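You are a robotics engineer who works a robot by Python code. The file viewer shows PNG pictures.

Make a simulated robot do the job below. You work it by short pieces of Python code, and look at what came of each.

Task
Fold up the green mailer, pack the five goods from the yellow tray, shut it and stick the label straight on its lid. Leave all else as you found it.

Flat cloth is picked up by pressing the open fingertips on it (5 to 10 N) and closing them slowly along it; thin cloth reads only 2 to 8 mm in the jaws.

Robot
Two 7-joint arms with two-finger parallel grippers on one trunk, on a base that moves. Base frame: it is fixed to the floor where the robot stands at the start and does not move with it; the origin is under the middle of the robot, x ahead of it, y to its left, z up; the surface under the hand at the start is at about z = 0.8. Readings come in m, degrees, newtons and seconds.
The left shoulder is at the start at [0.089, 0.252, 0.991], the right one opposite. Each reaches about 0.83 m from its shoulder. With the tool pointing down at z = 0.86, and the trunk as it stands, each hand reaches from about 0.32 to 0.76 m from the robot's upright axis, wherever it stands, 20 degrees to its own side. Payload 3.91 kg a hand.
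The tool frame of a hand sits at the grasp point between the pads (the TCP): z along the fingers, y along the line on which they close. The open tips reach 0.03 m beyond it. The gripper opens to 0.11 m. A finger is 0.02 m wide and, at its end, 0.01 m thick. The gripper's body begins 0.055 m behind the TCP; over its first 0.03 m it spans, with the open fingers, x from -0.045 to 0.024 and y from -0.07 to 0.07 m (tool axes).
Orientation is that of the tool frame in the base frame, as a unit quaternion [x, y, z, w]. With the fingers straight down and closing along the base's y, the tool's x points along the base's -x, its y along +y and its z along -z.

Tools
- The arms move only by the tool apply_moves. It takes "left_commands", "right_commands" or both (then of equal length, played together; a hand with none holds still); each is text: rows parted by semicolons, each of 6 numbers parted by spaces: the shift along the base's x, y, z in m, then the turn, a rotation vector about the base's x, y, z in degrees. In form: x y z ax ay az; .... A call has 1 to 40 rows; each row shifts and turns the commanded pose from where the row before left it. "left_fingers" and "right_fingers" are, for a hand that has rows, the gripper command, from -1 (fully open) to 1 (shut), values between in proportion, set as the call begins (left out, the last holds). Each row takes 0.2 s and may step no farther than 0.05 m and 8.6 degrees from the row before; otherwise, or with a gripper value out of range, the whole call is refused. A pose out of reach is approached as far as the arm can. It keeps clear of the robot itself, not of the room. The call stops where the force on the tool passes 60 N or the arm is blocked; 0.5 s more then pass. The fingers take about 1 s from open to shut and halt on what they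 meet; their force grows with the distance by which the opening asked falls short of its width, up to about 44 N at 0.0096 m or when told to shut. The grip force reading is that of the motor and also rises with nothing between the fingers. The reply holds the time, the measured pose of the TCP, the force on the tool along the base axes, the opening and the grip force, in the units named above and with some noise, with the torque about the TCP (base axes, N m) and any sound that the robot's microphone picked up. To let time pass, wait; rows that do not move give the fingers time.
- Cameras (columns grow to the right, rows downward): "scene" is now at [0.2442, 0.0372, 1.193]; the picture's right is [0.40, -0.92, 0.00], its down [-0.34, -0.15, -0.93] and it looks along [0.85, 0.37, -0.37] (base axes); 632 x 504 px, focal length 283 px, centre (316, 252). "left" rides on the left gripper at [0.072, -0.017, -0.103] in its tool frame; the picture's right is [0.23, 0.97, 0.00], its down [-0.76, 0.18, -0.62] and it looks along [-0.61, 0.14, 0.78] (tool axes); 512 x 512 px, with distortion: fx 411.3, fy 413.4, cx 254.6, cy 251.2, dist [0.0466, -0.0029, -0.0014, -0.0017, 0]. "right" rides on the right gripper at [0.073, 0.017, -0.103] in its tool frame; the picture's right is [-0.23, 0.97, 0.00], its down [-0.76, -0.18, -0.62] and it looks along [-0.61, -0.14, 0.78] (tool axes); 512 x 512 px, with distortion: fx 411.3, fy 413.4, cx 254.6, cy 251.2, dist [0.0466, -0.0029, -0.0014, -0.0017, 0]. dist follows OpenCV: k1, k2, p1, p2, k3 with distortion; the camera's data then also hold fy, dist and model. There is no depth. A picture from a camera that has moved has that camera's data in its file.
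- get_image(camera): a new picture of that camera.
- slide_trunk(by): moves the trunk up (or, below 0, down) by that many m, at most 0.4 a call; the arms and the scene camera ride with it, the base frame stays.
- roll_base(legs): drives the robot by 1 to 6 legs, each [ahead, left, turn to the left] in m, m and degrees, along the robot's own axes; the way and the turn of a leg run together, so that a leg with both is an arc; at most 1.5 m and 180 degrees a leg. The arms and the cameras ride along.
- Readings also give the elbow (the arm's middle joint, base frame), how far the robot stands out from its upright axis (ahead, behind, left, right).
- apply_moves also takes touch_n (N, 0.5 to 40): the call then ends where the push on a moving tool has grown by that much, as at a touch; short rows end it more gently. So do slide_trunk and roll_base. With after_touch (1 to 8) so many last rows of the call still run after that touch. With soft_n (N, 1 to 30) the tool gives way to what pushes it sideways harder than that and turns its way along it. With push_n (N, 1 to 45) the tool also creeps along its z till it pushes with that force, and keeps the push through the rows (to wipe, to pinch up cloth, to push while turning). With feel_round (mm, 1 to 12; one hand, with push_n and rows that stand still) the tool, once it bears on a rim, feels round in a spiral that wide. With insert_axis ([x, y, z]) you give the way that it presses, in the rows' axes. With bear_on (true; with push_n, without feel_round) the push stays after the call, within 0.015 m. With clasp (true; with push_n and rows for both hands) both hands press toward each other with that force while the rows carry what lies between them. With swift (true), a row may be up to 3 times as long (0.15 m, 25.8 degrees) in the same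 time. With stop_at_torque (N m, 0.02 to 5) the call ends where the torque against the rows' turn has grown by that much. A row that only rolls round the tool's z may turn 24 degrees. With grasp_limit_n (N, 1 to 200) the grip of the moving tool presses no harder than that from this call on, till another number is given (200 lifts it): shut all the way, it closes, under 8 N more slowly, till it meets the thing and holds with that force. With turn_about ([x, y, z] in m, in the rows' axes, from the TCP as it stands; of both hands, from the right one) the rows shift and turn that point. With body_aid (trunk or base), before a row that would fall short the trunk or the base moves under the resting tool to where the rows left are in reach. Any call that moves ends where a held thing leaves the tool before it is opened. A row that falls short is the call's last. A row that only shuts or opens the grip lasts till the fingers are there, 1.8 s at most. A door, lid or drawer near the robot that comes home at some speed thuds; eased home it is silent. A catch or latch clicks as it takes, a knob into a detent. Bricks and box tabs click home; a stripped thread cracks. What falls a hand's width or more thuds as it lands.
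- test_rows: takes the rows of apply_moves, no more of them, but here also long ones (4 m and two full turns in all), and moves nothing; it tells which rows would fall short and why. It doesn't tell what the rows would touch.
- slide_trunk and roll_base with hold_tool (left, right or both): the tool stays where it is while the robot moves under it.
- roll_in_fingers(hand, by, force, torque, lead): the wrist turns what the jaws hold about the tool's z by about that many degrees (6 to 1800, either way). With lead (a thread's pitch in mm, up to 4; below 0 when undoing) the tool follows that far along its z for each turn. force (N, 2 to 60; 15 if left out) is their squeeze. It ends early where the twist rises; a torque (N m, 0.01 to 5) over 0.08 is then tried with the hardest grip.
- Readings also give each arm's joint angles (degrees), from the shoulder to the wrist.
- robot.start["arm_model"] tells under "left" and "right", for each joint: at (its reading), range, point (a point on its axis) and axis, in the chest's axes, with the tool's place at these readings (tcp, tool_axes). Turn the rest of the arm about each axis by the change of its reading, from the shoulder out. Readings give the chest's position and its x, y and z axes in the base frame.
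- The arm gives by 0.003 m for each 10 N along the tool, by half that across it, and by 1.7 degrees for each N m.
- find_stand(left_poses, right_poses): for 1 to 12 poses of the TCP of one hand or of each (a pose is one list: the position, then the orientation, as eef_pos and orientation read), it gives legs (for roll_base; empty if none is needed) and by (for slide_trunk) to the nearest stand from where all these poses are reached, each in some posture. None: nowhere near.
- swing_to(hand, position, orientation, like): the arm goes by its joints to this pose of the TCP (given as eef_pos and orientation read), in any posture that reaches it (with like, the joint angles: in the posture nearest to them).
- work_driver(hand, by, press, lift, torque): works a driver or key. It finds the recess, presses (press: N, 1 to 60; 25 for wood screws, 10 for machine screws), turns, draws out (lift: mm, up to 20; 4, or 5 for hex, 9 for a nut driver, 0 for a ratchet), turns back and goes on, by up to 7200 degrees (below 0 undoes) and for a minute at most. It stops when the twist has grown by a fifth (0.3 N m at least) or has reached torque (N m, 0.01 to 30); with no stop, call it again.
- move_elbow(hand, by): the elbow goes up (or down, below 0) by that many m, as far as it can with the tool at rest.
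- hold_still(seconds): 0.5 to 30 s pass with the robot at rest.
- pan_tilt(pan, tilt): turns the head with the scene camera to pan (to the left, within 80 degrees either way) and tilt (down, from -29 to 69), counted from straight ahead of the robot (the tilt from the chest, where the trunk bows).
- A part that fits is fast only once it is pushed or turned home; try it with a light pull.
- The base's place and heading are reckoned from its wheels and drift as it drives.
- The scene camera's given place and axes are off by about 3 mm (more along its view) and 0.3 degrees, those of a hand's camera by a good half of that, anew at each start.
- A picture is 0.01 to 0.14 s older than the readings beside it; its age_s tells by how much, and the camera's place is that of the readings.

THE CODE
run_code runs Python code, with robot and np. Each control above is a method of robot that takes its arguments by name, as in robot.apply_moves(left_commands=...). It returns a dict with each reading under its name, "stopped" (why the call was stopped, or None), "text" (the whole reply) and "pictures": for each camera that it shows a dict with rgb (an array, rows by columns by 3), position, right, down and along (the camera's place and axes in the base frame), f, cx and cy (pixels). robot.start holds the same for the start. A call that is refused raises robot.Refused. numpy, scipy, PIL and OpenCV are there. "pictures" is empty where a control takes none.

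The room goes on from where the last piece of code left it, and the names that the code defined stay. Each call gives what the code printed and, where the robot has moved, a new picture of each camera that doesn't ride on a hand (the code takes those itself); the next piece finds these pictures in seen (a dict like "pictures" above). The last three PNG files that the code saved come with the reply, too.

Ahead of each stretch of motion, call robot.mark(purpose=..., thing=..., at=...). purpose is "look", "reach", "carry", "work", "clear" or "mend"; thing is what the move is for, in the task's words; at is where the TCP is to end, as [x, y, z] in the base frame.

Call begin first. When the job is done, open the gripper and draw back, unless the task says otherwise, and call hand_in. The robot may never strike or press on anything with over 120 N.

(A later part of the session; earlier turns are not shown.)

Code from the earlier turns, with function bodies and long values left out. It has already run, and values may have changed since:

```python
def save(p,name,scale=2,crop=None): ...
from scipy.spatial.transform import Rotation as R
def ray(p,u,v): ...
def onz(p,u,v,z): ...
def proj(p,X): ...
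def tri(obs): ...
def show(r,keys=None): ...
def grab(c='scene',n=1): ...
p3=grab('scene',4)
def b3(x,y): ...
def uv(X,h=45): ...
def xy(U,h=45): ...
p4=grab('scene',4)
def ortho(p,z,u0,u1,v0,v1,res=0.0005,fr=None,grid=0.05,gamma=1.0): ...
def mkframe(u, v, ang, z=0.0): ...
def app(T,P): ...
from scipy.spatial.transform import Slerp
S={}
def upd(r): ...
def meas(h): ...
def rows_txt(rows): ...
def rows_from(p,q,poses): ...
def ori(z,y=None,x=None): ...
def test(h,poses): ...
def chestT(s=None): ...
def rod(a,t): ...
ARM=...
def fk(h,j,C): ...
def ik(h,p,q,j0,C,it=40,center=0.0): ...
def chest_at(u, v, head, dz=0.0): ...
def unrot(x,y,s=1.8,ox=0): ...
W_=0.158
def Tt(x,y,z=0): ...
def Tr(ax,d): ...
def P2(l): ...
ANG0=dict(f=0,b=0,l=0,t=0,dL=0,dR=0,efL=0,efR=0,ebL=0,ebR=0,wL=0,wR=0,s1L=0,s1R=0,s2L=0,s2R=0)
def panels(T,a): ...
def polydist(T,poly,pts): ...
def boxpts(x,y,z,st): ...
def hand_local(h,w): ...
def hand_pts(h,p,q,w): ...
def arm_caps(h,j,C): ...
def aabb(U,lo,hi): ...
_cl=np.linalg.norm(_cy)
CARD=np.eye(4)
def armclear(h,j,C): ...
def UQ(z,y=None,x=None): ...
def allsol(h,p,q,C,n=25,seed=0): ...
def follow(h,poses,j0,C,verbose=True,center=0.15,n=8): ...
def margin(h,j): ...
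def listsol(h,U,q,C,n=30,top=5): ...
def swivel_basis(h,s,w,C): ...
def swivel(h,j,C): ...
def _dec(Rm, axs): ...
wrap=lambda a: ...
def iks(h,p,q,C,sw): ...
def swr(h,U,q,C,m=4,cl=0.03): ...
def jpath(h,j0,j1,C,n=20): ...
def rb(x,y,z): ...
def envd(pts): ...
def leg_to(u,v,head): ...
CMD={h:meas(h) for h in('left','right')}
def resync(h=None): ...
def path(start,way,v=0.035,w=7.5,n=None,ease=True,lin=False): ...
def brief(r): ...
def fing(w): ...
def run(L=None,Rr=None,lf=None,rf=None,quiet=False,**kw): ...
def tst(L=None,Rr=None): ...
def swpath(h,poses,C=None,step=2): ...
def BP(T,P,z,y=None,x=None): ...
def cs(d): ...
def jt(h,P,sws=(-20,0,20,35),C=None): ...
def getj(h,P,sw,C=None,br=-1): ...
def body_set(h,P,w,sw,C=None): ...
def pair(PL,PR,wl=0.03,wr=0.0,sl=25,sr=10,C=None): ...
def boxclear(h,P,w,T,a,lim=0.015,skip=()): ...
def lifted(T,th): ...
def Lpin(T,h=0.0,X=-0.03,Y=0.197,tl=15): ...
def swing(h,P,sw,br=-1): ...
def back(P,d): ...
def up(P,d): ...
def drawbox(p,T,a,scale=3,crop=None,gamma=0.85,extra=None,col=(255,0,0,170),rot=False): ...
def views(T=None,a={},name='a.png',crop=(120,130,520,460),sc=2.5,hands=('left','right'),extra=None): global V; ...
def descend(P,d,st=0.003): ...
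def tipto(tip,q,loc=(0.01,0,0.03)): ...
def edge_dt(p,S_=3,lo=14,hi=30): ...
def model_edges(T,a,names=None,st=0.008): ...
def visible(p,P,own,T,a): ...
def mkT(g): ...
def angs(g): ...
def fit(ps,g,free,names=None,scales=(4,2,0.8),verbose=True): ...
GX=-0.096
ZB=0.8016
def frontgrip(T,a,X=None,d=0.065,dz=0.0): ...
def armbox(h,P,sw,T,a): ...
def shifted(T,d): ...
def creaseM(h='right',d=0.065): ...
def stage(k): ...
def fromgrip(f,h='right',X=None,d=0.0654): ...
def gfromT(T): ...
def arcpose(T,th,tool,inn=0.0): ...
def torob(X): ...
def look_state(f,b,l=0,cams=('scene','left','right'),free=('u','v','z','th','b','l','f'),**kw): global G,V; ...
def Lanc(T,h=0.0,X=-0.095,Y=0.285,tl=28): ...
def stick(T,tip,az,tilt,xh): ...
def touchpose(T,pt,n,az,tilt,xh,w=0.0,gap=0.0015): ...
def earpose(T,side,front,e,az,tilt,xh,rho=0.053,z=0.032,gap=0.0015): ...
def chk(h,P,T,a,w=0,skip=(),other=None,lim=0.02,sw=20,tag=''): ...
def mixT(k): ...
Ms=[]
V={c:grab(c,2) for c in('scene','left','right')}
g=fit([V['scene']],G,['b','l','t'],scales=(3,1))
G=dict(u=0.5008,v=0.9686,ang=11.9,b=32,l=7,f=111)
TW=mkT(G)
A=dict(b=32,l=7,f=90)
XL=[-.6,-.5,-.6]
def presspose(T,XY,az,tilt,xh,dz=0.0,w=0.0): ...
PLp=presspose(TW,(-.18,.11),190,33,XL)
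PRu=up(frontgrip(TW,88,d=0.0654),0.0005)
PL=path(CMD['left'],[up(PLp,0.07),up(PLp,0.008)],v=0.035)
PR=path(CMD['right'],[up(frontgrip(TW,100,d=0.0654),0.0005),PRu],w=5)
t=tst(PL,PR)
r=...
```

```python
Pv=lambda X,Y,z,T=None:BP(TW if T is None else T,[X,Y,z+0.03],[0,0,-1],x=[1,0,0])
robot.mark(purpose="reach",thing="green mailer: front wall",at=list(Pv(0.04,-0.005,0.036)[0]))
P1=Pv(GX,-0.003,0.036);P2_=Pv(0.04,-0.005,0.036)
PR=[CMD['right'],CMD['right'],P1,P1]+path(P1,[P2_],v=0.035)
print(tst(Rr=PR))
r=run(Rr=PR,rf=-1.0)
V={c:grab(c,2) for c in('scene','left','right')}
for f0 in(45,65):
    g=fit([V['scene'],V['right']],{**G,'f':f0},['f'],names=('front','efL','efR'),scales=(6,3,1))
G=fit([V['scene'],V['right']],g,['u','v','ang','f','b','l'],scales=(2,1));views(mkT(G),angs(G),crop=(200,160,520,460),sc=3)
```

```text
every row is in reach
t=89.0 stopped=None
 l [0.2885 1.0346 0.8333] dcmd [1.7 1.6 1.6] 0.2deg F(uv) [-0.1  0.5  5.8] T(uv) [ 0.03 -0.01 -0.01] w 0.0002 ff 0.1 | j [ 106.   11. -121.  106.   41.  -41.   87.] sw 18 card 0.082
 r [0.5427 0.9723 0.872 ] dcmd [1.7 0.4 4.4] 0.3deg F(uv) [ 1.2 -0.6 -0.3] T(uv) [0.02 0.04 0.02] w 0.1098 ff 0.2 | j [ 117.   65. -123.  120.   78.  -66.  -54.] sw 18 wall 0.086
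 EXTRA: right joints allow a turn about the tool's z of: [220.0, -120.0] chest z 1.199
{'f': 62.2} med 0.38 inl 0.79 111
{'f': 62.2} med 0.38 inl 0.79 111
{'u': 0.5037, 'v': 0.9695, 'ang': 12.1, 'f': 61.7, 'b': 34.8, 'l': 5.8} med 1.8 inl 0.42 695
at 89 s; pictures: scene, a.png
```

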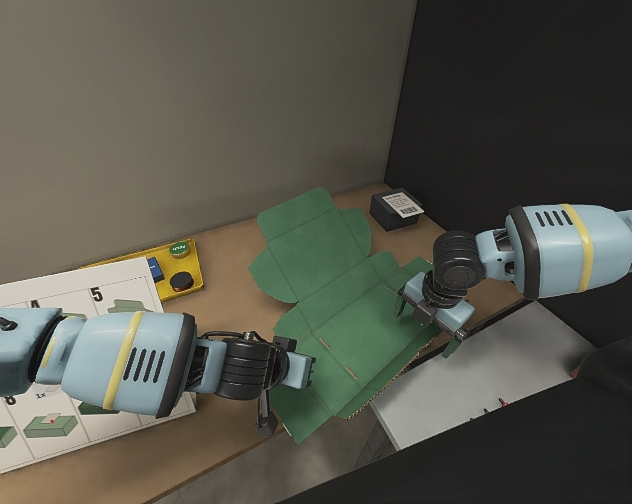

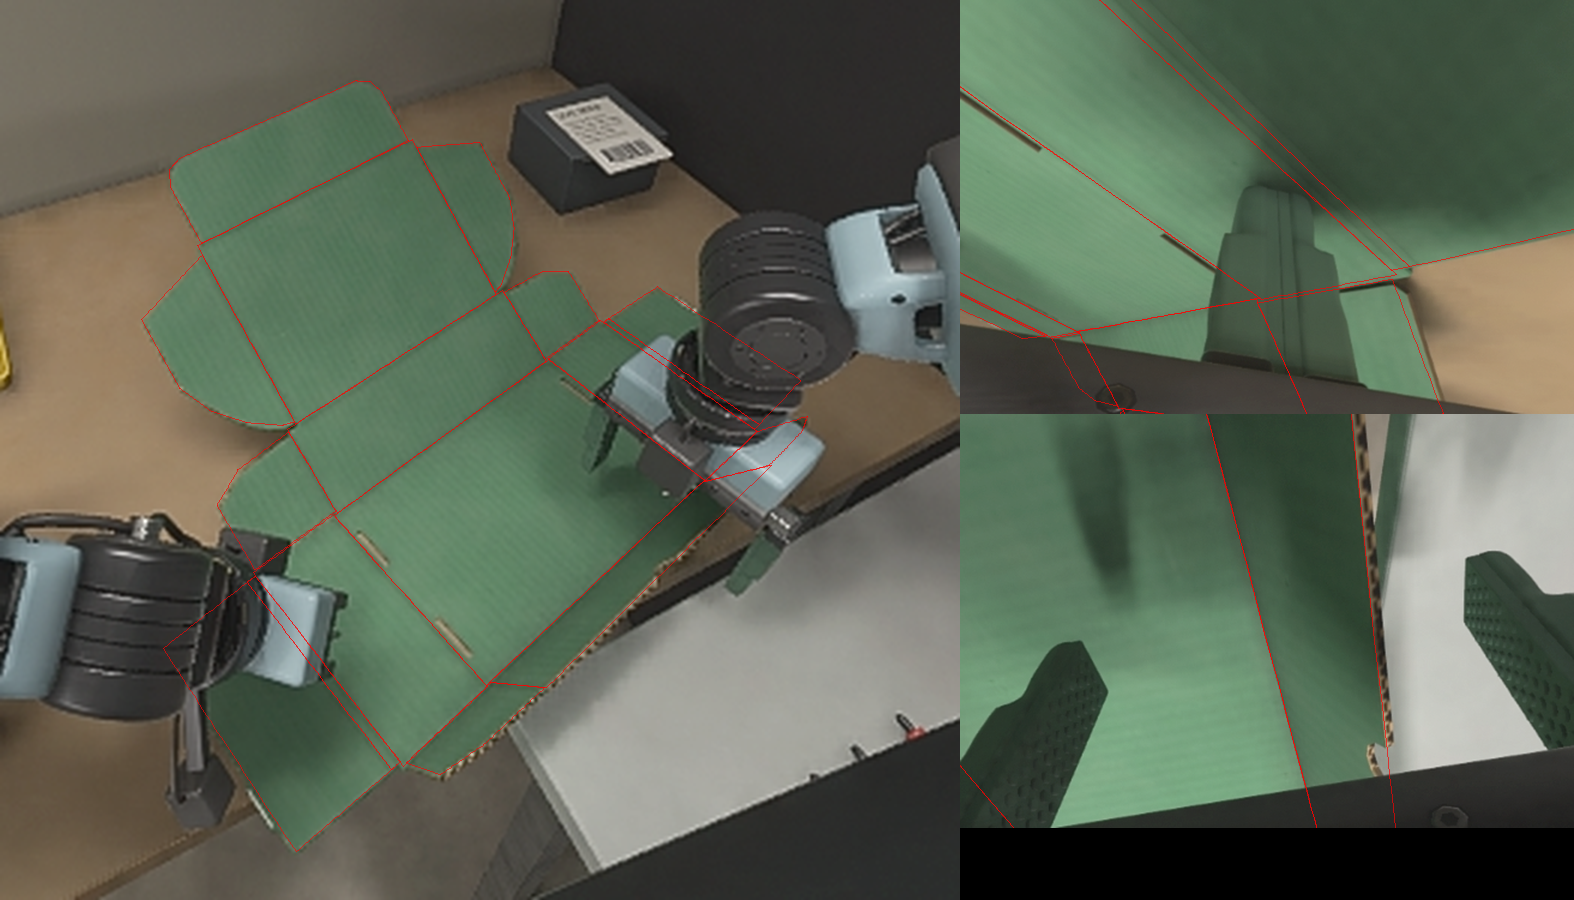

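```python
G=dict(u=0.5025,v=0.969,ang=12.0,f=62,b=34,l=6);TW=mkT(G);GX=0.04
TR=mkframe(0.405,0.995,-20,ZB)
for T in(TW,mkframe(0.46,0.98,0,ZB),TR):
  for f in(62,90,120,141):
    chk('right',frontgrip(T,f),T,dict(f=f,b=34,l=6),skip=('front',),sw=18,tag='F%d'%f)
def eargrip(T,b,e,skew=18,xs=1,dx=0.066,ds=0.047,side='R'):
    s=1 if side=='R' else -1;E=panels(T,{'b':b,'eb'+side:e})['eb'+side][0];c,sn=cs(skew)
    z=np.array([-s*c,-sn,0]);return BP(E,[s*dx,ds,0],z,x=np.array([-s*sn,c,0])*xs)
for xs in(1,-1):
  for b,e in((34,28),(60,15),(90,0),(120,-12),(155,-33)):
    chk('right',eargrip(TR,b,e,xs=xs),TR,dict(f=85,b=b,l=6,ebR=e),skip=('ebR',),sw=18,tag='B%d'%b)
P=np.vstack([app(Tp,poly) for Tp,poly in panels(TR,dict(f=85,b=34,l=6)).values()]);print({k:round(v.min(),3) for k,v in envd(P).items()})
```

```text
F62 [0.548 0.947 0.859] kkkkkk##bb|#|##XXXXX... [ 39. -44. -41.] None []
F90 [0.542 0.977 0.867] .......bbb|#|###XX..... [ 78. -65. -54.] None []
F120 [0.535 1.009 0.858] ..........|#|####...... [100. -91. -66.] None []
F141 [0.531 1.027 0.843] ..........|.|.###...... [ 104. -110.  -76.] None ['fm-base 14', 'fm-wood 14']
F62 [0.5   0.949 0.859] kkkkkk##bb|b|##XXXX.... [ 27. -58. -10.] None []
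F90 [0.5   0.98  0.867] .......bbb|#|###XX..... [ 77. -65. -34.] None []
F120 [0.5   1.012 0.858] .........#|#|####...... [106. -87. -54.] None []
F141 [0.5   1.031 0.843] ..........|.|.###...... [ 113. -108.  -67.] None ['fm-base 14', 'fm-wood 14']
F62 [0.432 0.953 0.859] ..........|.|.......... [ 29. -79.  30.] None []
F90 [0.443 0.981 0.867] .......#b#|#|###....... [ 76. -65.  -3.] None []
F120 [0.454 1.012 0.858] ........##|#|####...... [113. -79. -35.] None []
F141 [0.46  1.029 0.843] ..........|#|####...... [126. -99. -50.] None ['fm-base 14', 'fm-wood 14']
B34 [0.632 1.104 0.854] ..#####bbb|b|#####..... [157. -67. 130.] None ['body-wood 18']
B60 [0.633 1.089 0.851] ..####bbbb|b|bb###..... [161. -69.  97.] None ['body-wood 6']
B90 [0.632 1.081 0.849] ..wwwwbbbb|b|bbbww..... [159. -79.  63.] None []
B120 [0.627 1.07  0.849] ...###bbbb|b|bbb##..... [160. -74.  32.] None ['body-iR 2', 'body-wood 2']
B155 [0.613 1.058 0.854] ..k##bbbbb|b|bb.#XXXX.. [150. -52.   6.] None []
B34 [0.632 1.104 0.854] ..#####bbb|b|#####..... [157. -67. -50.] None []
B60 [0.633 1.089 0.851] ..####bbbb|b|bb###..... [161. -69. -83.] None ['cam-wood 10']
B90 [0.632 1.081 0.849] ..wwwwbbbb|b|bbbww..... [ 159.  -79. -117.] None ['cam-wood -15']
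B120 [0.627 1.07  0.849] ...###bbbb|b|bbb##..... [ 160.  -74. -148.] None ['body-iR 18', 'body-wood 19', 'cam-wood -13']
B155 [0.613 1.058 0.854] ..k##bbbbb|b|bb##XXXX.. [ 144.  -54. -171.] None []
{'wood': np.float64(0.0), 'grey': np.float64(-0.002), 'kables': np.float64(0.087), 'wall': np.float64(0.173), 'card': np.float64(0.072), 'lab': np.float64(0.067), 'pots': np.float64(0.153), 'bons': np.float64(0.16), 'tray': np.float64(0.105)}
at 89 s; pictures: none, as the robot has not moved
```

```python
def handenv(h,P,w,T,a,skip=()):
    hp=hand_pts(h,*P,w);m=(9,'')
    for k,v in hp.items():
        if k in('fp','fm'): continue
        for n,d in envd(v).items(): m=min(m,(round(float(d.min()),3),k+'-'+n))
        for n,(Tp,poly) in panels(T,a).items():
            if n not in skip: m=min(m,(round(float(polydist(Tp,poly,v).min()),3),k+'-'+n))
    return m
for TRc in((0.405,0.995,-20),(0.39,0.99,-30),(0.40,0.975,-10)):
  T=mkframe(*TRc,ZB);P=np.vstack([app(Tp,poly) for Tp,poly in panels(T,dict(f=85,b=34,l=6)).values()]);print(TRc,{k:round(float(v.min()),3) for k,v in envd(P).items() if k in('card','lab','tray','kables')})
  for sk in(28,36):
    for b,e in((34,25),(60,17),(90,3),(120,-14),(155,-28)):
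        P=eargrip(T,b,e,skew=sk,ds=0.05,dx=0.062);j=getj('right',P,20)
        print('  ',sk,b,swr('right',uv(P[0]),P[1],chestT()),None if j is None else (j[4:].round(0),armclear('right',j,chestT())[1]),handenv('right',P,0,T,dict(f=85,b=b,l=6,ebR=e)))
```

```text
(0.405, 0.995, -20) {'kables': 0.087, 'card': 0.072, 'lab': 0.067, 'tray': 0.105}
   28 34 ...#######|#|#####..... (array([155., -82., 128.]), np.float64(0.043)) (0.02, 'body-wood')
   28 60 ..#####bbb|b|b####..... (array([159., -66., 102.]), np.float64(0.04)) (0.021, 'body-wood')
   28 90 ..####bbbb|b|bb###..... (array([163., -63.,  66.]), np.float64(0.019)) (0.036, 'body-iR')
   28 120 ..###bbbbb|b|bb##..XX.. (array([160., -59.,  34.]), np.float64(0.02)) (0.017, 'body-iR')
   28 155 .kkkkbbbbb|b|bb.#XXXX.. (array([155., -36.,   3.]), np.float64(-0.001)) (0.022, 'body-iR')
   36 34 ....######|#|#####..... (array([150., -91., 128.]), np.float64(0.048)) (0.024, 'cam-dR')
   36 60 ...####bbb|b|####...... (array([152., -68., 108.]), np.float64(0.057)) (0.024, 'cam-dR')
   36 90 ..####bbbb|b|b###.XXX.. (array([155., -57.,  73.]), np.float64(0.033)) (0.031, 'cam-dR')
   36 120 ..k##bbbbb|b|bb##XXXX.. (array([153., -48.,  41.]), np.float64(0.021)) (0.026, 'body-iR')
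   36 155 kkkkk#bbbb|b|bbbbXXXX.. (array([151., -24.,   6.]), np.float64(0.001)) (0.026, 'body-iR')
(0.39, 0.99, -30) {'kables': 0.039, 'card': 0.096, 'lab': 0.094, 'tray': 0.098}
   28 34 ...###bbbb|b|bb##..XX.. (array([155., -65., 135.]), np.float64(0.028)) (0.02, 'body-wood')
   28 60 ..kkbbbbbb|b|bbbbXXXXX. (array([158., -51., 107.]), np.float64(-0.005)) (0.021, 'body-wood')
   28 90 ..kkbbbbbb|b|bbbb.XXXX. (array([163., -48.,  68.]), np.float64(-0.024)) (0.036, 'body-iR')
   28 120 ..kkbbbbbb|b|bbbbbXXXX. (array([159., -44.,  38.]), np.float64(-0.018)) (0.017, 'body-iR')
   28 155 kkkkkkbbbb|b|bb.bbXXXX. (array([150., -23.,  10.]), np.float64(-0.016)) (0.022, 'body-iR')
   36 34 ....###bbb|b|####...X.. (array([150., -73., 137.]), np.float64(0.046)) (0.024, 'cam-dR')
   36 60 ...##bbbbb|b|bb##XXXX.. (array([150., -53., 115.]), np.float64(0.015)) (0.024, 'cam-dR')
   36 90 ..kkbbbbbb|b|bbb.XXXXX. (array([153., -43.,  79.]), np.float64(-0.005)) (0.031, 'cam-dR')
   36 120 .kkkkbbbbb|b|bbbbXXXXX. (array([149., -35.,  48.]), np.float64(-0.011)) (0.026, 'body-iR')
   36 155 kkkkkk#bbb|b|bbbbbXXXX. (array([135., -11.,  24.]), np.float64(-0.003)) (0.026, 'body-iR')
(0.4, 0.975, -10) {'kables': 0.113, 'card': 0.052, 'lab': 0.096, 'tray': 0.141}
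   28 34 ...#######|#|#####..... (array([153., -94., 122.]), np.float64(0.071)) (0.02, 'body-wood')
   28 60 ...#######|#|#####..... (array([158., -75.,  99.]), np.float64(0.066)) (0.021, 'body-wood')
   28 90 ...#####bb|b|#####..... (array([162., -73.,  63.]), np.float64(0.049)) (0.036, 'body-iR')
   28 120 ...#####bb|b|#####..... (array([159., -68.,  31.]), np.float64(0.048)) (0.017, 'body-iR')
   28 155 .kkk##bbbb|b|bb.#XXXX.. (array([155., -45.,  -1.]), np.float64(0.021)) (0.022, 'body-iR')
   36 34 ..........|.|.......... None (0.024, 'cam-dR')
   36 60 ....######|#|#####..... (array([151., -76., 103.]), np.float64(0.079)) (0.024, 'cam-dR')
   36 90 ...#####bb|b|####...... (array([155., -66.,  69.]), np.float64(0.059)) (0.031, 'cam-dR')
   36 120 ..#####bbb|b|####.XX... (array([153., -57.,  37.]), np.float64(0.049)) (0.026, 'body-iR')
   36 155 kkkkk#bbbb|b|bb##XXXX.. (array([153., -33.,   1.]), np.float64(0.014)) (0.026, 'body-iR')
at 89 s; pictures: none, as the robot has not moved
```

```python
X,e=tri([(p4,603,297),(p3,1530/3,675/3)]);print('elm',uv(X),e)
X2=onz(p3,1630/3,722/3,X[2]);print('maple',uv(X2))
resync('right')
TR=mkframe(0.39,0.978,-10,ZB)
Pg=frontgrip(TW,64)
PR=path(CMD['right'],[Pg],w=6);print(tst(Rr=PR),[boxclear('right',P,0.11,TW,angs(G),0.012) for P in PR])
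PLw=(xy([.13,.975,.95]),UQ([0.1,0.05,-1],x=[-1,0,0]))
Lx=CMD['left'];PL=path(Lx,[up(Lx,0.03),PLw],v=0.04)
def mixW(k): return mkframe(0.5025+k*(0.39-0.5025),0.969+k*0.009,12-22*k,ZB)
way=[up(frontgrip(mixW(0.1),80),0.002),up(frontgrip(mixW(0.6),105),0.002),up(frontgrip(mixW(1),125),0.0015),up(frontgrip(mixW(1),141),0.001)]
PR2=[Pg]*3+path(Pg,way,v=0.025,w=6)
print([pair(PL[min(i,len(PL)-1)],PR2[i],0,0)[0] for i in range(0,len(PR2),2)],swr('left',uv(PLw[0]),PLw[1],chestT()))
robot.mark(purpose="reach",thing="green mailer: front wall",at=list(Pg[0]))
r=run(Rr=PR,rf=fing(0.05),quiet=True)
r=run(Rr=[Pg],rf=1.0,grasp_limit_n=40)
t=tst(PL,PR2);print(t)
```

```text
elm [0.8308 0.7428 0.9396] [array([ 0.1, -0.1]), array([-0.1,  0.1])]
maple [0.8568 0.6482 0.9396]
every row is in reach [[], [], [], [], ['fp-grey 8'], ['fp-grey 3'], ['fp-grey 1']]
[0.176, 0.18, 0.182, 0.193, 0.205, 0.234, 0.24, 0.226, 0.231, 0.24] .......###|#|######....
t=91.6 stopped=None
 l [0.2886 1.0345 0.8333] dcmd [1.8 1.5 1.6] 0.2deg F(uv) [0.2 0.5 5.7] T(uv) [ 0.06 -0.01  0.  ] w 0.0002 ff 0.1 | j [ 106.   11. -121.  107.   41.  -41.   87.] sw 17 card 0.082
 r [0.5455 0.95   0.8559] dcmd [-2.   0.6 -4.1] 0.3deg F(uv) [-0.6  1.6  2.3] T(uv) [ 0.17  0.03 -0.03] w 0.0023 ff 44.2 | j [ 107.   83. -122.  133.   42.  -45.  -42.] sw 18 wall 0.067
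 EXTRA: right joints allow a turn about the tool's z of: [210.0, -130.0] chest z 1.196
every row is in reach
at 92 s; pictures: scene
```

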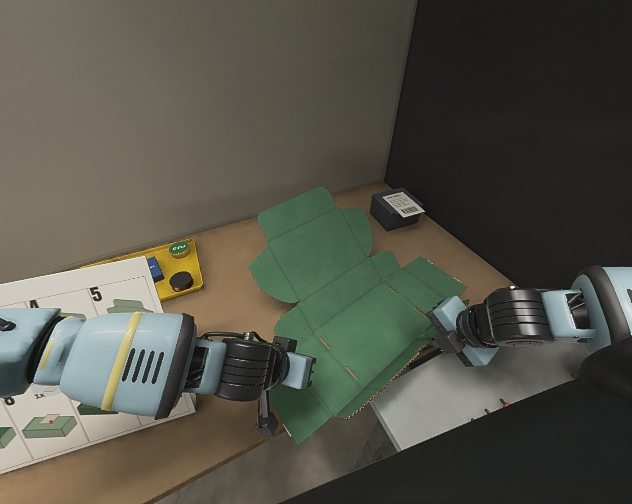

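```python
CMD['right']=(CMD['right'][0]-xy([0.0017,0.0004,0.0044]),CMD['right'][1])
def envd(pts):
    U=uv(pts)
    return dict(wood=aabb(U,(-.57,.95,.77),(.885,1.57,0.80)),grey=aabb(U,(.388,-.5,.77),(.89,.93,0.801)),kables=aabb(U,(.40,0,.8),(.70,.82,.82)),wall=np.minimum(1.575-U[:,1],.885-U[:,0]),
      card=polydist(CARD,P2([(0,0),(.44,0),(.44,_cl),(0,_cl)]),pts),lab=aabb(U,(.71,1.27,.8),(.84,1.42,.88)),pots=aabb(U,(.77,-.3,.8),(.88,.785,.86)),bons=aabb(U,(.79,-.3,.8),(.89,.785,0.99)),tray=aabb(U,(-.2,1.33,.8),(.165,1.55,.82)))
V={c:grab(c,2) for c in('scene','left','right')}
g=fit([V['scene'],V['right']],{**G,'f':64},['u','v','ang','f'],scales=(2,1))
F=panels(mkT(g),angs(g))['front'][0];loc=app(np.linalg.inv(F),meas('right')[0]);print(loc)
GX=float(loc[0]);GD=float(-loc[1])
Pg=CMD['right']
way=[up(frontgrip(mixW(0.1),80,d=GD),0.002),up(frontgrip(mixW(0.6),105,d=GD),0.002),up(frontgrip(mixW(1),125,d=GD),0.0015),up(frontgrip(mixW(1),141,d=GD),0.001)]
PR2=[Pg]*3+path(Pg,way,v=0.025,w=6);PR2+=[PR2[-1]]*2
print(boxclear('right',PR2[-1],0,TR,dict(f=141,b=34,l=6),0.02,skip=('front',)))
t=tst(PL,PR2);print(t)
if t.startswith('every') and 0.056<GD<0.067:
    robot.mark(purpose="work",thing="green mailer: fold the front wall",at=list(PR2[-1][0]))
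    r=run(PL,PR2);print(creaseM(d=GD))
    G=dict(u=.39,v=.978,ang=-10,f=141,b=34,l=6);views(mkT(G),angs(G),crop=(150,160,470,460),sc=3)
```

```text
{'u': 0.5032, 'v': 0.968, 'ang': 11.8, 'f': 64.1} med 3.91 inl 0.36 792
[ 0.0378 -0.0603  0.0001]
['fm-base 12', 'fm-wood 14']
every row is in reach
t=96.0 stopped=None
 l [0.1288 0.9755 0.9515] dcmd [-1.2  0.5  1.5] 0.3deg F(uv) [-0.2 -0.4  0.1] T(uv) [-0.01 -0.04  0.02] w 0.0002 ff 0.1 | j [ 140.   20. -129.  133.   87.  -47.   26.] sw 38 card 0.188
 r [0.4356 1.0196 0.8436] dcmd [0.3 2.  3. ] 0.7deg F(uv) [-0.1  0.3  4.4] T(uv) [ 0.46 -0.06  0.08] w 0.0023 ff 44.3 | j [  99.   27. -112.   68.  122. -100.  -52.] sw 18 wood 0.109
 EXTRA: left joints allow a turn about the tool's z of: [190.0, -140.0] | right joints allow a turn about the tool's z of: [230.0, -120.0] chest z 1.197
0.6585250662286286
at 96 s; pictures: scene, a.png
```

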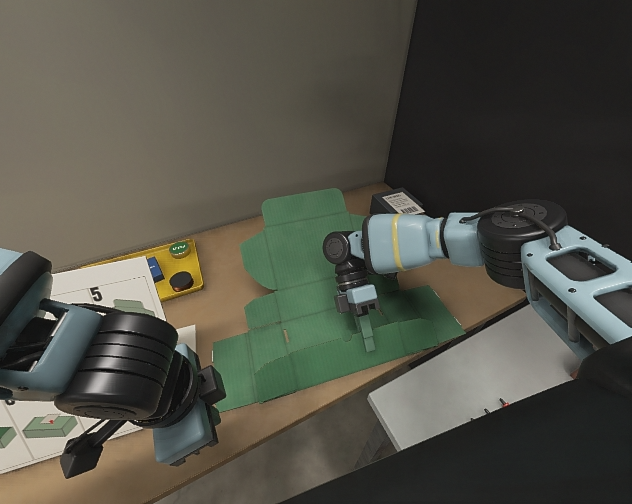

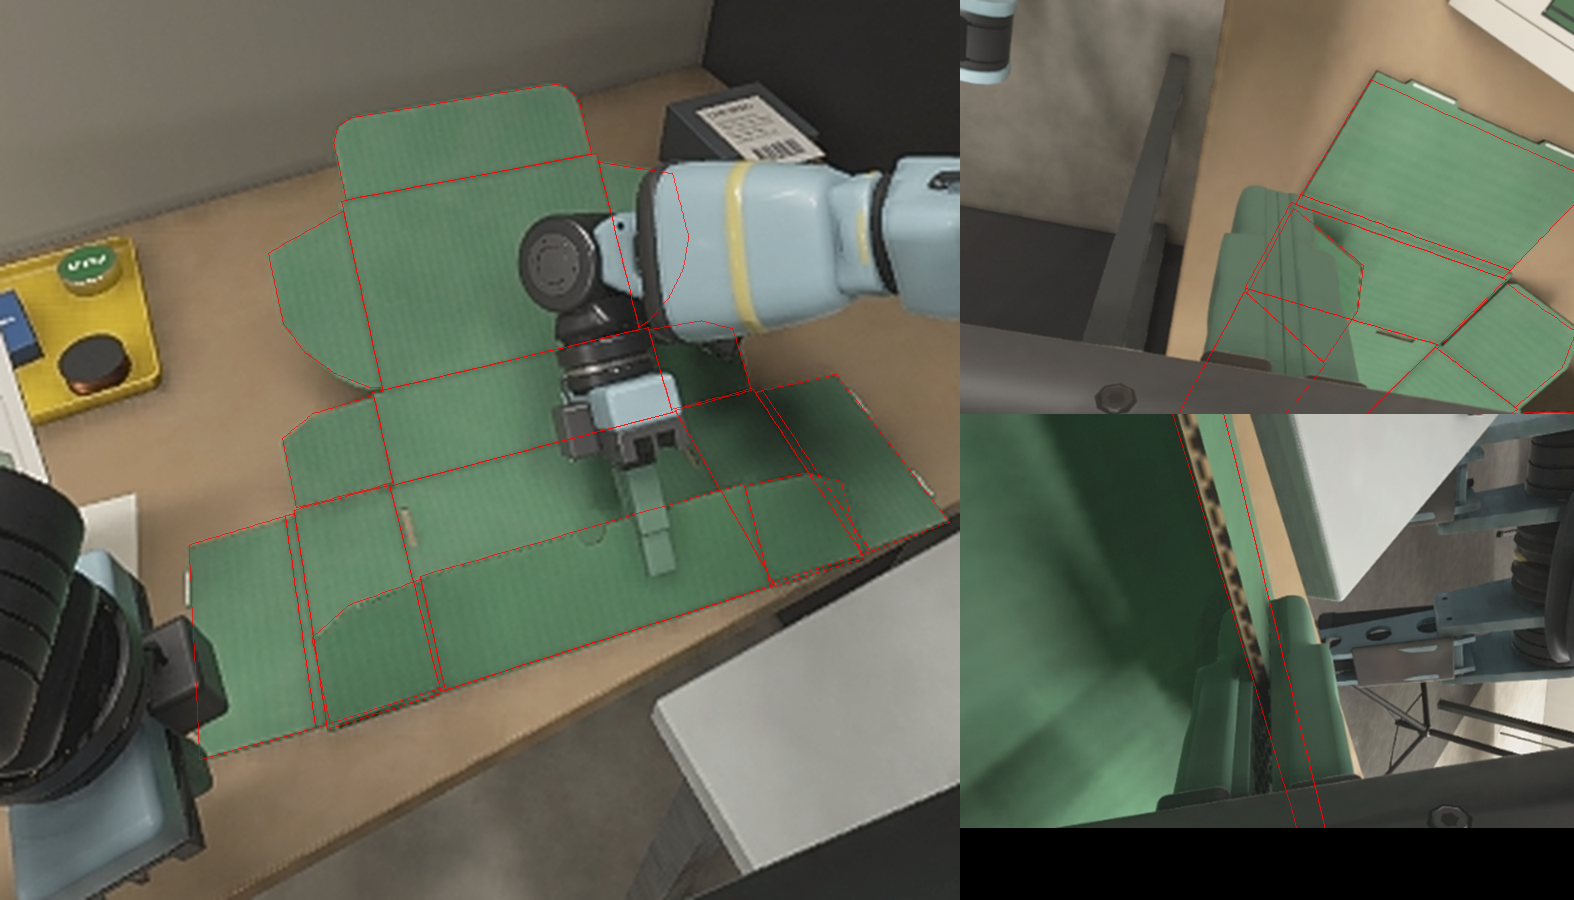

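```python
PR=path(CMD['right'],[up(frontgrip(TR,112,d=GD),0.0005),up(frontgrip(TR,84,d=GD),0.0005)],w=7)
robot.mark(purpose="clear",thing="green mailer: front wall",at=list(PR[-1][0]))
r=run(Rr=PR,quiet=True);print(creaseM(d=GD))
Pe=eargrip(TR,34,25,skew=30,ds=0.05,dx=0.062)
Pmid=(app(TR,[0.17,0.06,0.15]),Slerp([0,1],R.concatenate([CMD['right'][1],Pe[1]]))(0.3))
PR=[CMD['right']]*2+path(CMD['right'],[back(CMD['right'],0.05),Pmid],v=0.035)
print(tst(Rr=PR),uv(Pe[1].apply([0,0,1])),uv(Pe[1].apply([1,0,0])),np.degrees((Pe[1]*CMD['right'][1].inv()).magnitude()))
robot.mark(purpose="reach",thing="green mailer: back wall",at=list(Pe[0]))
r=run(Rr=PR,rf=fing(0.05))
V={c:grab(c,2) for c in('scene','left','right')}
G=fit([V['scene'],V['left']],{**G,'f':78},['u','v','ang','f','b','l'],scales=(4,2,1));views(mkT(G),angs(G),crop=(150,160,470,460),sc=3)
```

```text
0.07890722551560048
every row is in reach [-0.8094 -0.0704 -0.583 ] [-0.3011  0.9021  0.3091] 131.32835123981786
t=102.8 stopped=None
 l [0.1303 0.9766 0.9512] dcmd [0.3 1.6 1.2] 0.3deg F(uv) [-0.5  0.9 -0.4] T(uv) [0. 0. 0.] w 0.0002 ff 0.1 | j [ 140.   20. -129.  133.   87.  -47.   26.] sw 38 card 0.187
 r [0.5694 1.0076 0.9524] dcmd [1.5 0.1 0.8] 0.7deg F(uv) [-0.1  0.1  0.3] T(uv) [ 0.   -0.01  0.02] w 0.0495 ff 0.1 | j [ 123.   81. -116.  121.   90.  -55.  -85.] sw 9 wall 0.066
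 EXTRA: right joints allow a turn about the tool's z of: [250.0, -80.0] chest z 1.198
{'u': 0.3884, 'v': 0.9821, 'ang': -9.9, 'f': 71.5, 'b': 53.5, 'l': -18.2} med 2.89 inl 0.32 1075
at 103 s; pictures: scene, a.png
```

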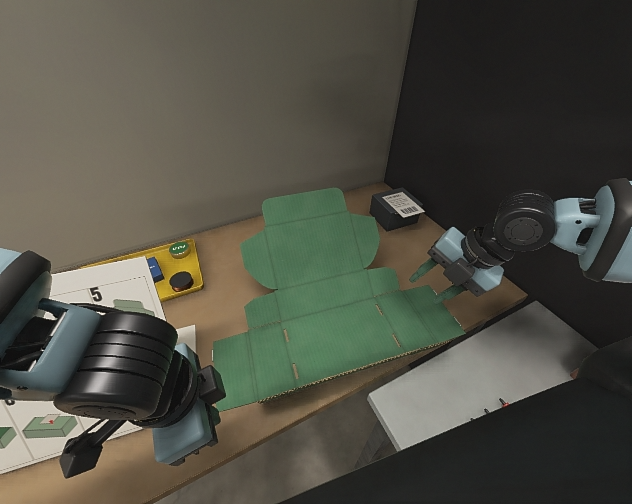

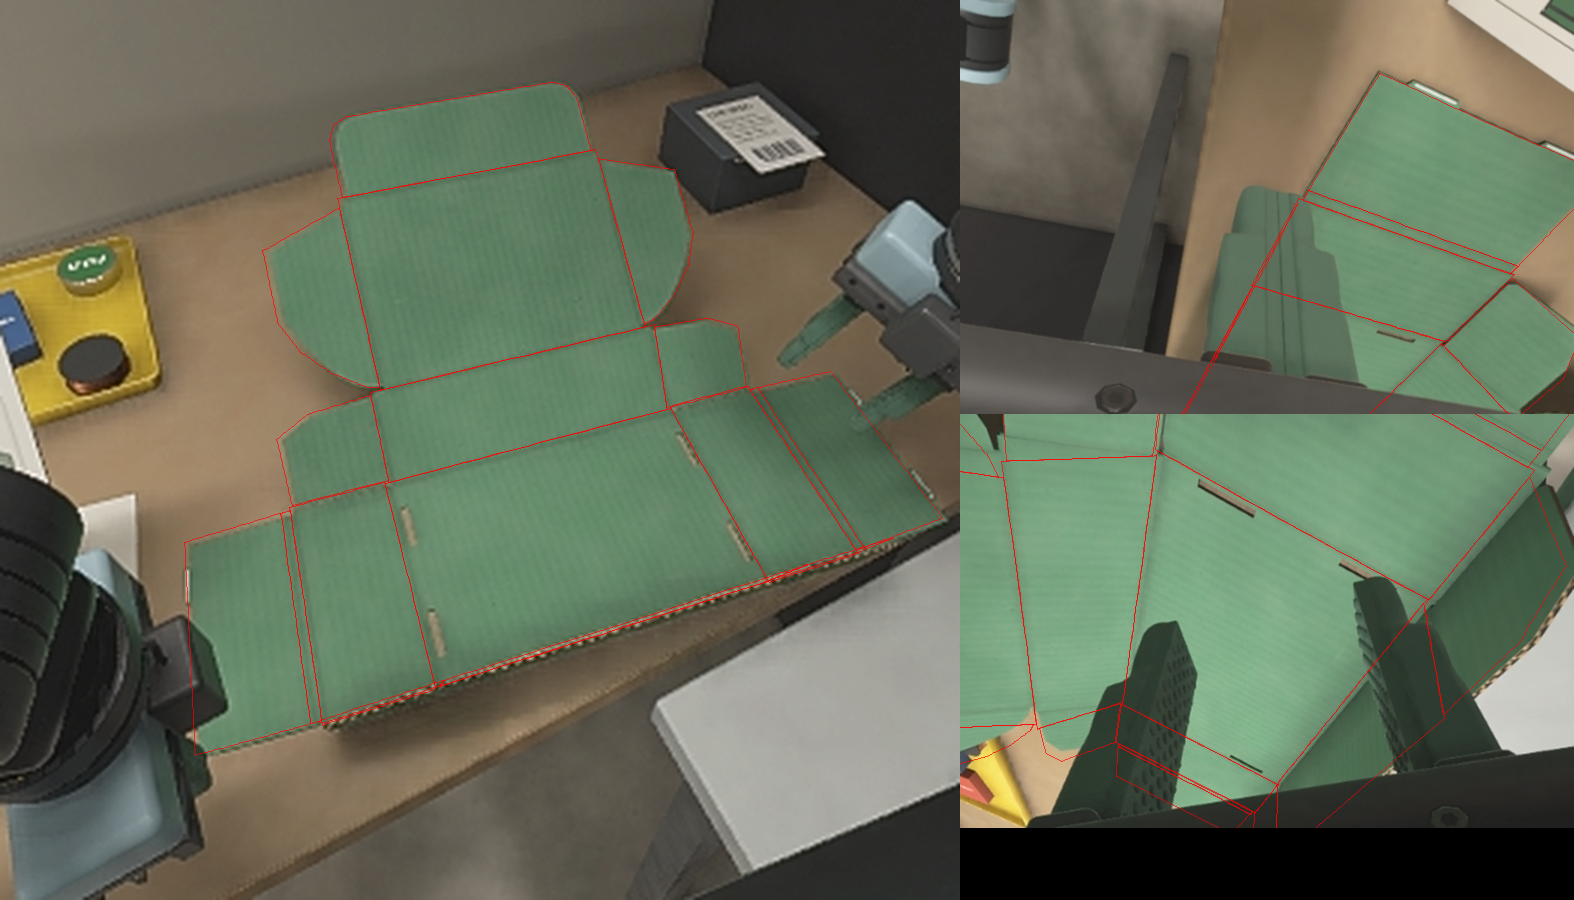

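```python
G=fit([V['scene'],V['left'],V['right']],dict(u=.389,v=.98,ang=-9.9,f=68,b=34,l=6),['u','v','ang','f','b','l'],scales=(2,1))
for c in('scene','right'): fit([V[c]],G,['u','v','ang'],scales=(2,1))
TR=mkT(G)
def fgrip(h,T,a,X,d=0.062):
    c,s=cs(a);return BP(T,[X,-d*c,d*s],[0,c,-s],x=[1 if h=='right' else -1,0,0])
def earpose2(T,a,side,front,e,az,tilt,xh,rho=0.053,hh=0.03,gap=0.0015):
    n=('ef' if front else 'eb')+side;s=-1 if side=='L' else 1
    E=np.linalg.inv(T)@panels(T,{**a,n:e})[n][0]
    return touchpose(T,app(E,[s*rho,-hh if front else hh,0]),-E[:3,2],az,tilt,xh,gap=gap)
def egrip(T,b,side='R',gam=37,Yt=0.110,zt=0.017,e=90):
    s=1 if side=='R' else -1;c,sn=cs(gam);z=np.array([0,sn,-c])
    Tb=T@Tt(0,W_)@Tr('x',b-90)@Tt(0,-W_)
    return BP(Tb,np.array([s*.118,Yt,zt])-0.03*z,z,x=[0,-c,-sn])
LX=-0.06;PLh=fgrip('left',TR,88,LX)
for f in(G['f'],88): chk('left',fgrip('left',TR,f,LX),TR,{**angs(G),'f':f},w=0.05,skip=('front',),sw=30,tag='L')
XR=[.6,-.5,-.6];A={**angs(G),'f':88}
for e,az in((0,-35),(45,-25),(90,-10),(130,5)): chk('right',earpose2(TR,A,'R',True,e,az,28,[.7,-.3,-.5]),TR,{**A,'efR':e},skip=('efR',),other=PLh,sw=12,tag='fR%d'%e)
A['efR']=65
for e,az,tl,rho,hh in((0,5,45,.066,.05),(30,0,42,.056,.045),(60,-8,38,.055,.04),(90,-15,32,.053,.04),(130,-25,25,.053,.04)): chk('right',earpose2(TR,A,'R',False,e,az,tl,XR,rho,hh),TR,{**A,'ebR':e},skip=('ebR',),other=PLh,sw=12,tag='bR%d'%e)
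TL=mkframe(0.485,0.968,10,ZB);PLh2=fgrip('left',TL,88,LX);chk('left',PLh2,TL,A,skip=('front',),sw=25,tag='L2')
for b in(34,60,75,90): chk('right',egrip(TL,b),TL,{**A,'b':b,'ebR':90},w=0.003,skip=('ebR',),other=PLh2,sw=12,tag='g%d'%b)
```

```text
{'u': 0.3875, 'v': 0.9795, 'ang': -10.4, 'f': 73.1, 'b': 42.3, 'l': -4.2} med 4.06 inl 0.29 1322
{'u': 0.3916, 'v': 0.9803, 'ang': -9.9} med 2.1 inl 0.36 918
{'u': 0.3904, 'v': 0.9781, 'ang': -10.2} med 12.61 inl 0.27 255
L [0.325 0.973 0.861] .....#####|#|###....... [ 75. -62.  29.] None []
L [0.328 0.988 0.864] .....#####|#|####...... [ 97. -58.   7.] None []
fR0 [0.563 0.924 0.858] ...kkk####|#|#XXXXXXX.. [ 76. -42. -30.] 0.155 []
fR45 [0.566 0.968 0.859] ....k###bb|#|##XXXXX... [ 89. -44. -38.] 0.155 []
fR90 [0.539 1.002 0.86 ] ....k###bb|#|##XXXX.... [ 99. -48. -40.] 0.127 []
fR130 [0.503 1.008 0.86 ] ....k###b#|#|###XXX.... [103. -52. -39.] 0.094 []
bR0 [0.626 1.143 0.849] .#########|#|#####..... [140. -81. -78.] 0.196 ['fm-wood 18']
bR30 [0.61  1.122 0.866] ...#######|#|####.X.... [135. -68. -68.] 0.214 []
bR60 [0.589 1.103 0.882] ...#######|#|###XXX.... [127. -56. -56.] 0.18 []
bR90 [0.558 1.098 0.893] ...#######|#|###XXX.... [114. -50. -39.] 0.138 []
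bR130 [0.515 1.11  0.89 ] ...#######|#|###XX..... [ 96. -48. -16.] 0.092 []
L2 [0.426 0.955 0.864] ..........|.|.......... None None []
g34 [0.574 1.141 0.879] ........##|#|####...... [ 96. -92.   6.] 0.076 []
g60 [0.58  1.108 0.87 ] ....######|#|###XX..... [ 83. -64.  21.] 0.076 []
g75 [0.583 1.092 0.858] kkkkk#####|#|###XXX.... [ 68. -49.  29.] 0.071 []
g90 [0.585 1.079 0.843] kkkkkk##bb|#|###XXX.... [ 45. -34.  41.] 0.071 ['fp-base 11', 'fm-base 11', 'cam-front 16', 'fm-efR 13', 'body-efR 3', 'cam-efR 20', 'fp-wR 12', 'fm-wR 11', 'fp-wood 13', 'fm-wood 13']
at 103 s; pictures: none, as the robot has not moved
```

```python
import inspect
names=['upd','meas','resync','path','run','tst','brief','swing','fing','up','back','descend','leg_to','grab','save','ortho','onz','tri','proj','UQ','BP','cs','mkframe','app','Tt','Tr','panels','mkT','angs','fit','views','drawbox','frontgrip','fgrip','stick','touchpose','presspose','earpose','earpose2','egrip','eargrip','lifted','shifted','creaseM','chk','swr','swpath','jt','getj','iks','fk','chestT','chest_at','pair','boxclear','armbox','armclear','handenv','envd','jpath']
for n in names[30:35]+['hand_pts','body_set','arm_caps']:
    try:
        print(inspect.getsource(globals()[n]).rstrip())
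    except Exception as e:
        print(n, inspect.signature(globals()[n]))
print(S.keys())
views(mkT(G),angs(G))
```

```text
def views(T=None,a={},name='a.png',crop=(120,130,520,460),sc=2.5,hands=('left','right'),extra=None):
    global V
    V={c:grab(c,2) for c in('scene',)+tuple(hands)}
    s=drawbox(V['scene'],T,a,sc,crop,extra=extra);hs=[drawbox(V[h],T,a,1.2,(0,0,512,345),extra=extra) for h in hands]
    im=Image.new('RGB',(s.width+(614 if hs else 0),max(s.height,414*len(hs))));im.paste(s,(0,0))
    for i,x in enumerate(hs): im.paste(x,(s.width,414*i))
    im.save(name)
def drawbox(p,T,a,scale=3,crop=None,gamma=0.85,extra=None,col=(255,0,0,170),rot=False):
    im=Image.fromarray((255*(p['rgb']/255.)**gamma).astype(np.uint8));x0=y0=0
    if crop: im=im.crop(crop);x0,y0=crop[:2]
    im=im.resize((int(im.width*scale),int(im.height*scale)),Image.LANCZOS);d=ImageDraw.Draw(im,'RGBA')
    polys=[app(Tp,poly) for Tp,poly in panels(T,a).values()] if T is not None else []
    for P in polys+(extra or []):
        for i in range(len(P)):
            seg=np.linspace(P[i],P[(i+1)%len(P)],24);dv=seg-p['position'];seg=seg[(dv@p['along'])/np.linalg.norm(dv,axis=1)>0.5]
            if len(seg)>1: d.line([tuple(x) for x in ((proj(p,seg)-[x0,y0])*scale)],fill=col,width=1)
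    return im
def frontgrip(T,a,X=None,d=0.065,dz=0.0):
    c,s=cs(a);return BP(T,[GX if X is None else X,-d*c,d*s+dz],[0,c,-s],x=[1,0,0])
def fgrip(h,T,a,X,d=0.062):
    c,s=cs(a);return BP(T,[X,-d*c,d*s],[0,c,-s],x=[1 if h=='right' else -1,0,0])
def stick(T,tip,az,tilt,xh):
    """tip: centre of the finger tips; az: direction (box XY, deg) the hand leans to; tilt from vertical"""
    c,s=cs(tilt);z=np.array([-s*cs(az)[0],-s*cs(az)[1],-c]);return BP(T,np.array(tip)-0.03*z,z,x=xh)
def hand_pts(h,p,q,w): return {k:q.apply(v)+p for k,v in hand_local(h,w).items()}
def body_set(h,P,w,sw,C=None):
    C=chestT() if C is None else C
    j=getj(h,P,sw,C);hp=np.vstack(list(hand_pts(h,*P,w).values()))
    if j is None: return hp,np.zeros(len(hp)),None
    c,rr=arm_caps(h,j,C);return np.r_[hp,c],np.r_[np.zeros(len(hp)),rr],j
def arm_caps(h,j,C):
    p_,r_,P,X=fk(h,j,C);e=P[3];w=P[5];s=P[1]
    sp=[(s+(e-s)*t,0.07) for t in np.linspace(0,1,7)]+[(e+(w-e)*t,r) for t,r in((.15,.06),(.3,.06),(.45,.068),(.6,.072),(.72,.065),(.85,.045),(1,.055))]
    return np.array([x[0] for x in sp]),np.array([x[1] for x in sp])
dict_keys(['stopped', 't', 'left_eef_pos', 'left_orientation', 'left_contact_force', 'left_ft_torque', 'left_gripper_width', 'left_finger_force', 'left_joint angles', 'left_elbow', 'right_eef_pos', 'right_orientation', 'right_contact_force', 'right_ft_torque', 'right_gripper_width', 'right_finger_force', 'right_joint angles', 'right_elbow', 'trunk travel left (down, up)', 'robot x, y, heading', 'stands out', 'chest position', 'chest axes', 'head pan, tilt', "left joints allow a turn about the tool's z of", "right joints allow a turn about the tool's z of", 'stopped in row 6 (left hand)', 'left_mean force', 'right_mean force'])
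at 103 s; pictures: a.png
```

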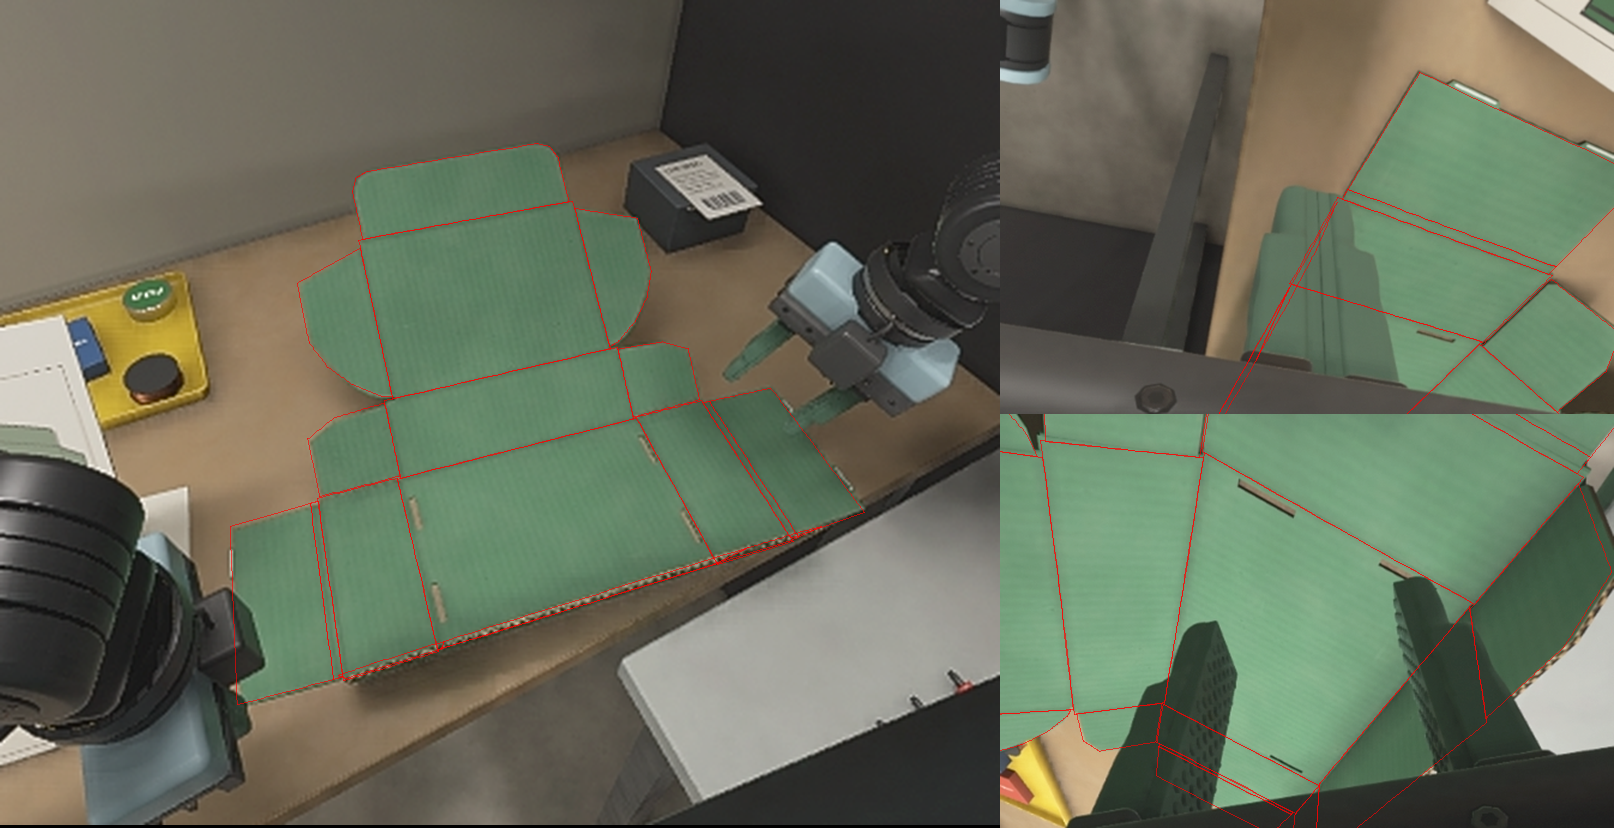

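```python
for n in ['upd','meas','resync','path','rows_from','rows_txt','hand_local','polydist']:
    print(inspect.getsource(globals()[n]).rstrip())
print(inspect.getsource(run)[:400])
print(ANG0)
for h in('left','right'): print(h,uv(CMD[h][0]),uv(CMD[h][1].apply([0,0,1])),uv(CMD[h][1].apply([1,0,0])),S[h+'_joint angles'])
print([ (h,ARM[h].get('rng',ARM[h].keys())) for h in ARM])
```

```text
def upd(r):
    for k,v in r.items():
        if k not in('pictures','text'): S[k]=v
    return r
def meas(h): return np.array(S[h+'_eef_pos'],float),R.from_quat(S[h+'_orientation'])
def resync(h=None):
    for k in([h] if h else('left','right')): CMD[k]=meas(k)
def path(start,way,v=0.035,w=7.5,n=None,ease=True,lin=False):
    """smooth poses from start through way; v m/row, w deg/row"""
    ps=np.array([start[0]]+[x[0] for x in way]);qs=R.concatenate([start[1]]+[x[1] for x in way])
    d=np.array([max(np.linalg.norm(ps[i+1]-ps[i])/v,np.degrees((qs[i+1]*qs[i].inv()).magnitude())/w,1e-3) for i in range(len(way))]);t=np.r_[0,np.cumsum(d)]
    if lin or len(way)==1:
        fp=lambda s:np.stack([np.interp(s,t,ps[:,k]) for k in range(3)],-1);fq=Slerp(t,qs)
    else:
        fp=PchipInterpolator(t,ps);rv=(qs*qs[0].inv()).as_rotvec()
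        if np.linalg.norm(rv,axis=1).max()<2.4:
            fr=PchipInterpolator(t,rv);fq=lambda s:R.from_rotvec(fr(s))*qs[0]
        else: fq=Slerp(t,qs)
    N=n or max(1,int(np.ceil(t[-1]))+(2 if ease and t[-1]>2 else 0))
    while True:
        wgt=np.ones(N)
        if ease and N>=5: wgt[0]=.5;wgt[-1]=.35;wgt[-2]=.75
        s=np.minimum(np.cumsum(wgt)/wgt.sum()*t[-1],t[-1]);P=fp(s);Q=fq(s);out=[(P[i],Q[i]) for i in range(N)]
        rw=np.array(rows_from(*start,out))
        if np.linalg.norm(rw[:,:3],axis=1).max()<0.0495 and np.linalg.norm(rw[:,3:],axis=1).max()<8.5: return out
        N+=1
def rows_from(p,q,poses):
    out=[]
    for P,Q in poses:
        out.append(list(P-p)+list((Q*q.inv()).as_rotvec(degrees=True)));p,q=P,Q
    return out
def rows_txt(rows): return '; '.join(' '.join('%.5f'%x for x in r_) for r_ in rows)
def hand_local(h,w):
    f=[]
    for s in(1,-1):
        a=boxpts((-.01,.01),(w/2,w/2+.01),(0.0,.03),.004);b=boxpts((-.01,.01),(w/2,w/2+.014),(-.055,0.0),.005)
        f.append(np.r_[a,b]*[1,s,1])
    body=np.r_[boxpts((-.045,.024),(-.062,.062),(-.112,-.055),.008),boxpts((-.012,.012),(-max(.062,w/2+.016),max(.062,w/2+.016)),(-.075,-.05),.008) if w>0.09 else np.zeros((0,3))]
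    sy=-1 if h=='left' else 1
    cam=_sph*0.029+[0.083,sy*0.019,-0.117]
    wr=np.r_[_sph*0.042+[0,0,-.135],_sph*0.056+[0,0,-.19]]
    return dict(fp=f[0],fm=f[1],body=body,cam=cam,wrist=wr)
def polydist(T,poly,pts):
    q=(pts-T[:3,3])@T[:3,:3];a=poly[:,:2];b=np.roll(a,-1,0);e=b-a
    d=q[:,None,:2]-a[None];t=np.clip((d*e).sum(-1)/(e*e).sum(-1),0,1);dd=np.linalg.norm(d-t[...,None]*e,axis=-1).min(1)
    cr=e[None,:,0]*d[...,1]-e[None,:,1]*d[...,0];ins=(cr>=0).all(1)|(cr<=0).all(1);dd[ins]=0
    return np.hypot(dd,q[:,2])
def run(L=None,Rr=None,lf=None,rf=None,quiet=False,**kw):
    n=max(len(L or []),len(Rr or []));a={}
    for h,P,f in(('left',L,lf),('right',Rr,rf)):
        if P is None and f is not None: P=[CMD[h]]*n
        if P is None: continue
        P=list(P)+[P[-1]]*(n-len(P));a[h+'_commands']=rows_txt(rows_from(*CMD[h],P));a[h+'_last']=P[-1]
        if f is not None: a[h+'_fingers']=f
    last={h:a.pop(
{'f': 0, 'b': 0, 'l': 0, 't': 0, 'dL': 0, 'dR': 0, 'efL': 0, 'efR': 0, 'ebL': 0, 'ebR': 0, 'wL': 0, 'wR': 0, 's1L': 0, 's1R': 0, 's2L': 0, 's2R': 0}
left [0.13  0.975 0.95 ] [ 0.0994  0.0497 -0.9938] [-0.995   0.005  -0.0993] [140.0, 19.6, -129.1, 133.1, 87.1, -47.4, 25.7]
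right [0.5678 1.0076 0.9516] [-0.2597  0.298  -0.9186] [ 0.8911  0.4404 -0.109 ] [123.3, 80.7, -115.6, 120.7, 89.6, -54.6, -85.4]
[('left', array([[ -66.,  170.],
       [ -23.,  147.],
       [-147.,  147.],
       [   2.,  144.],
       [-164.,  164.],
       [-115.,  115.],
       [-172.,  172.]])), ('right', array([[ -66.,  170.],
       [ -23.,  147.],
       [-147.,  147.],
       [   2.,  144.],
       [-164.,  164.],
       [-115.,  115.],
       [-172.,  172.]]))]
at 103 s; pictures: none, as the robot has not moved
```

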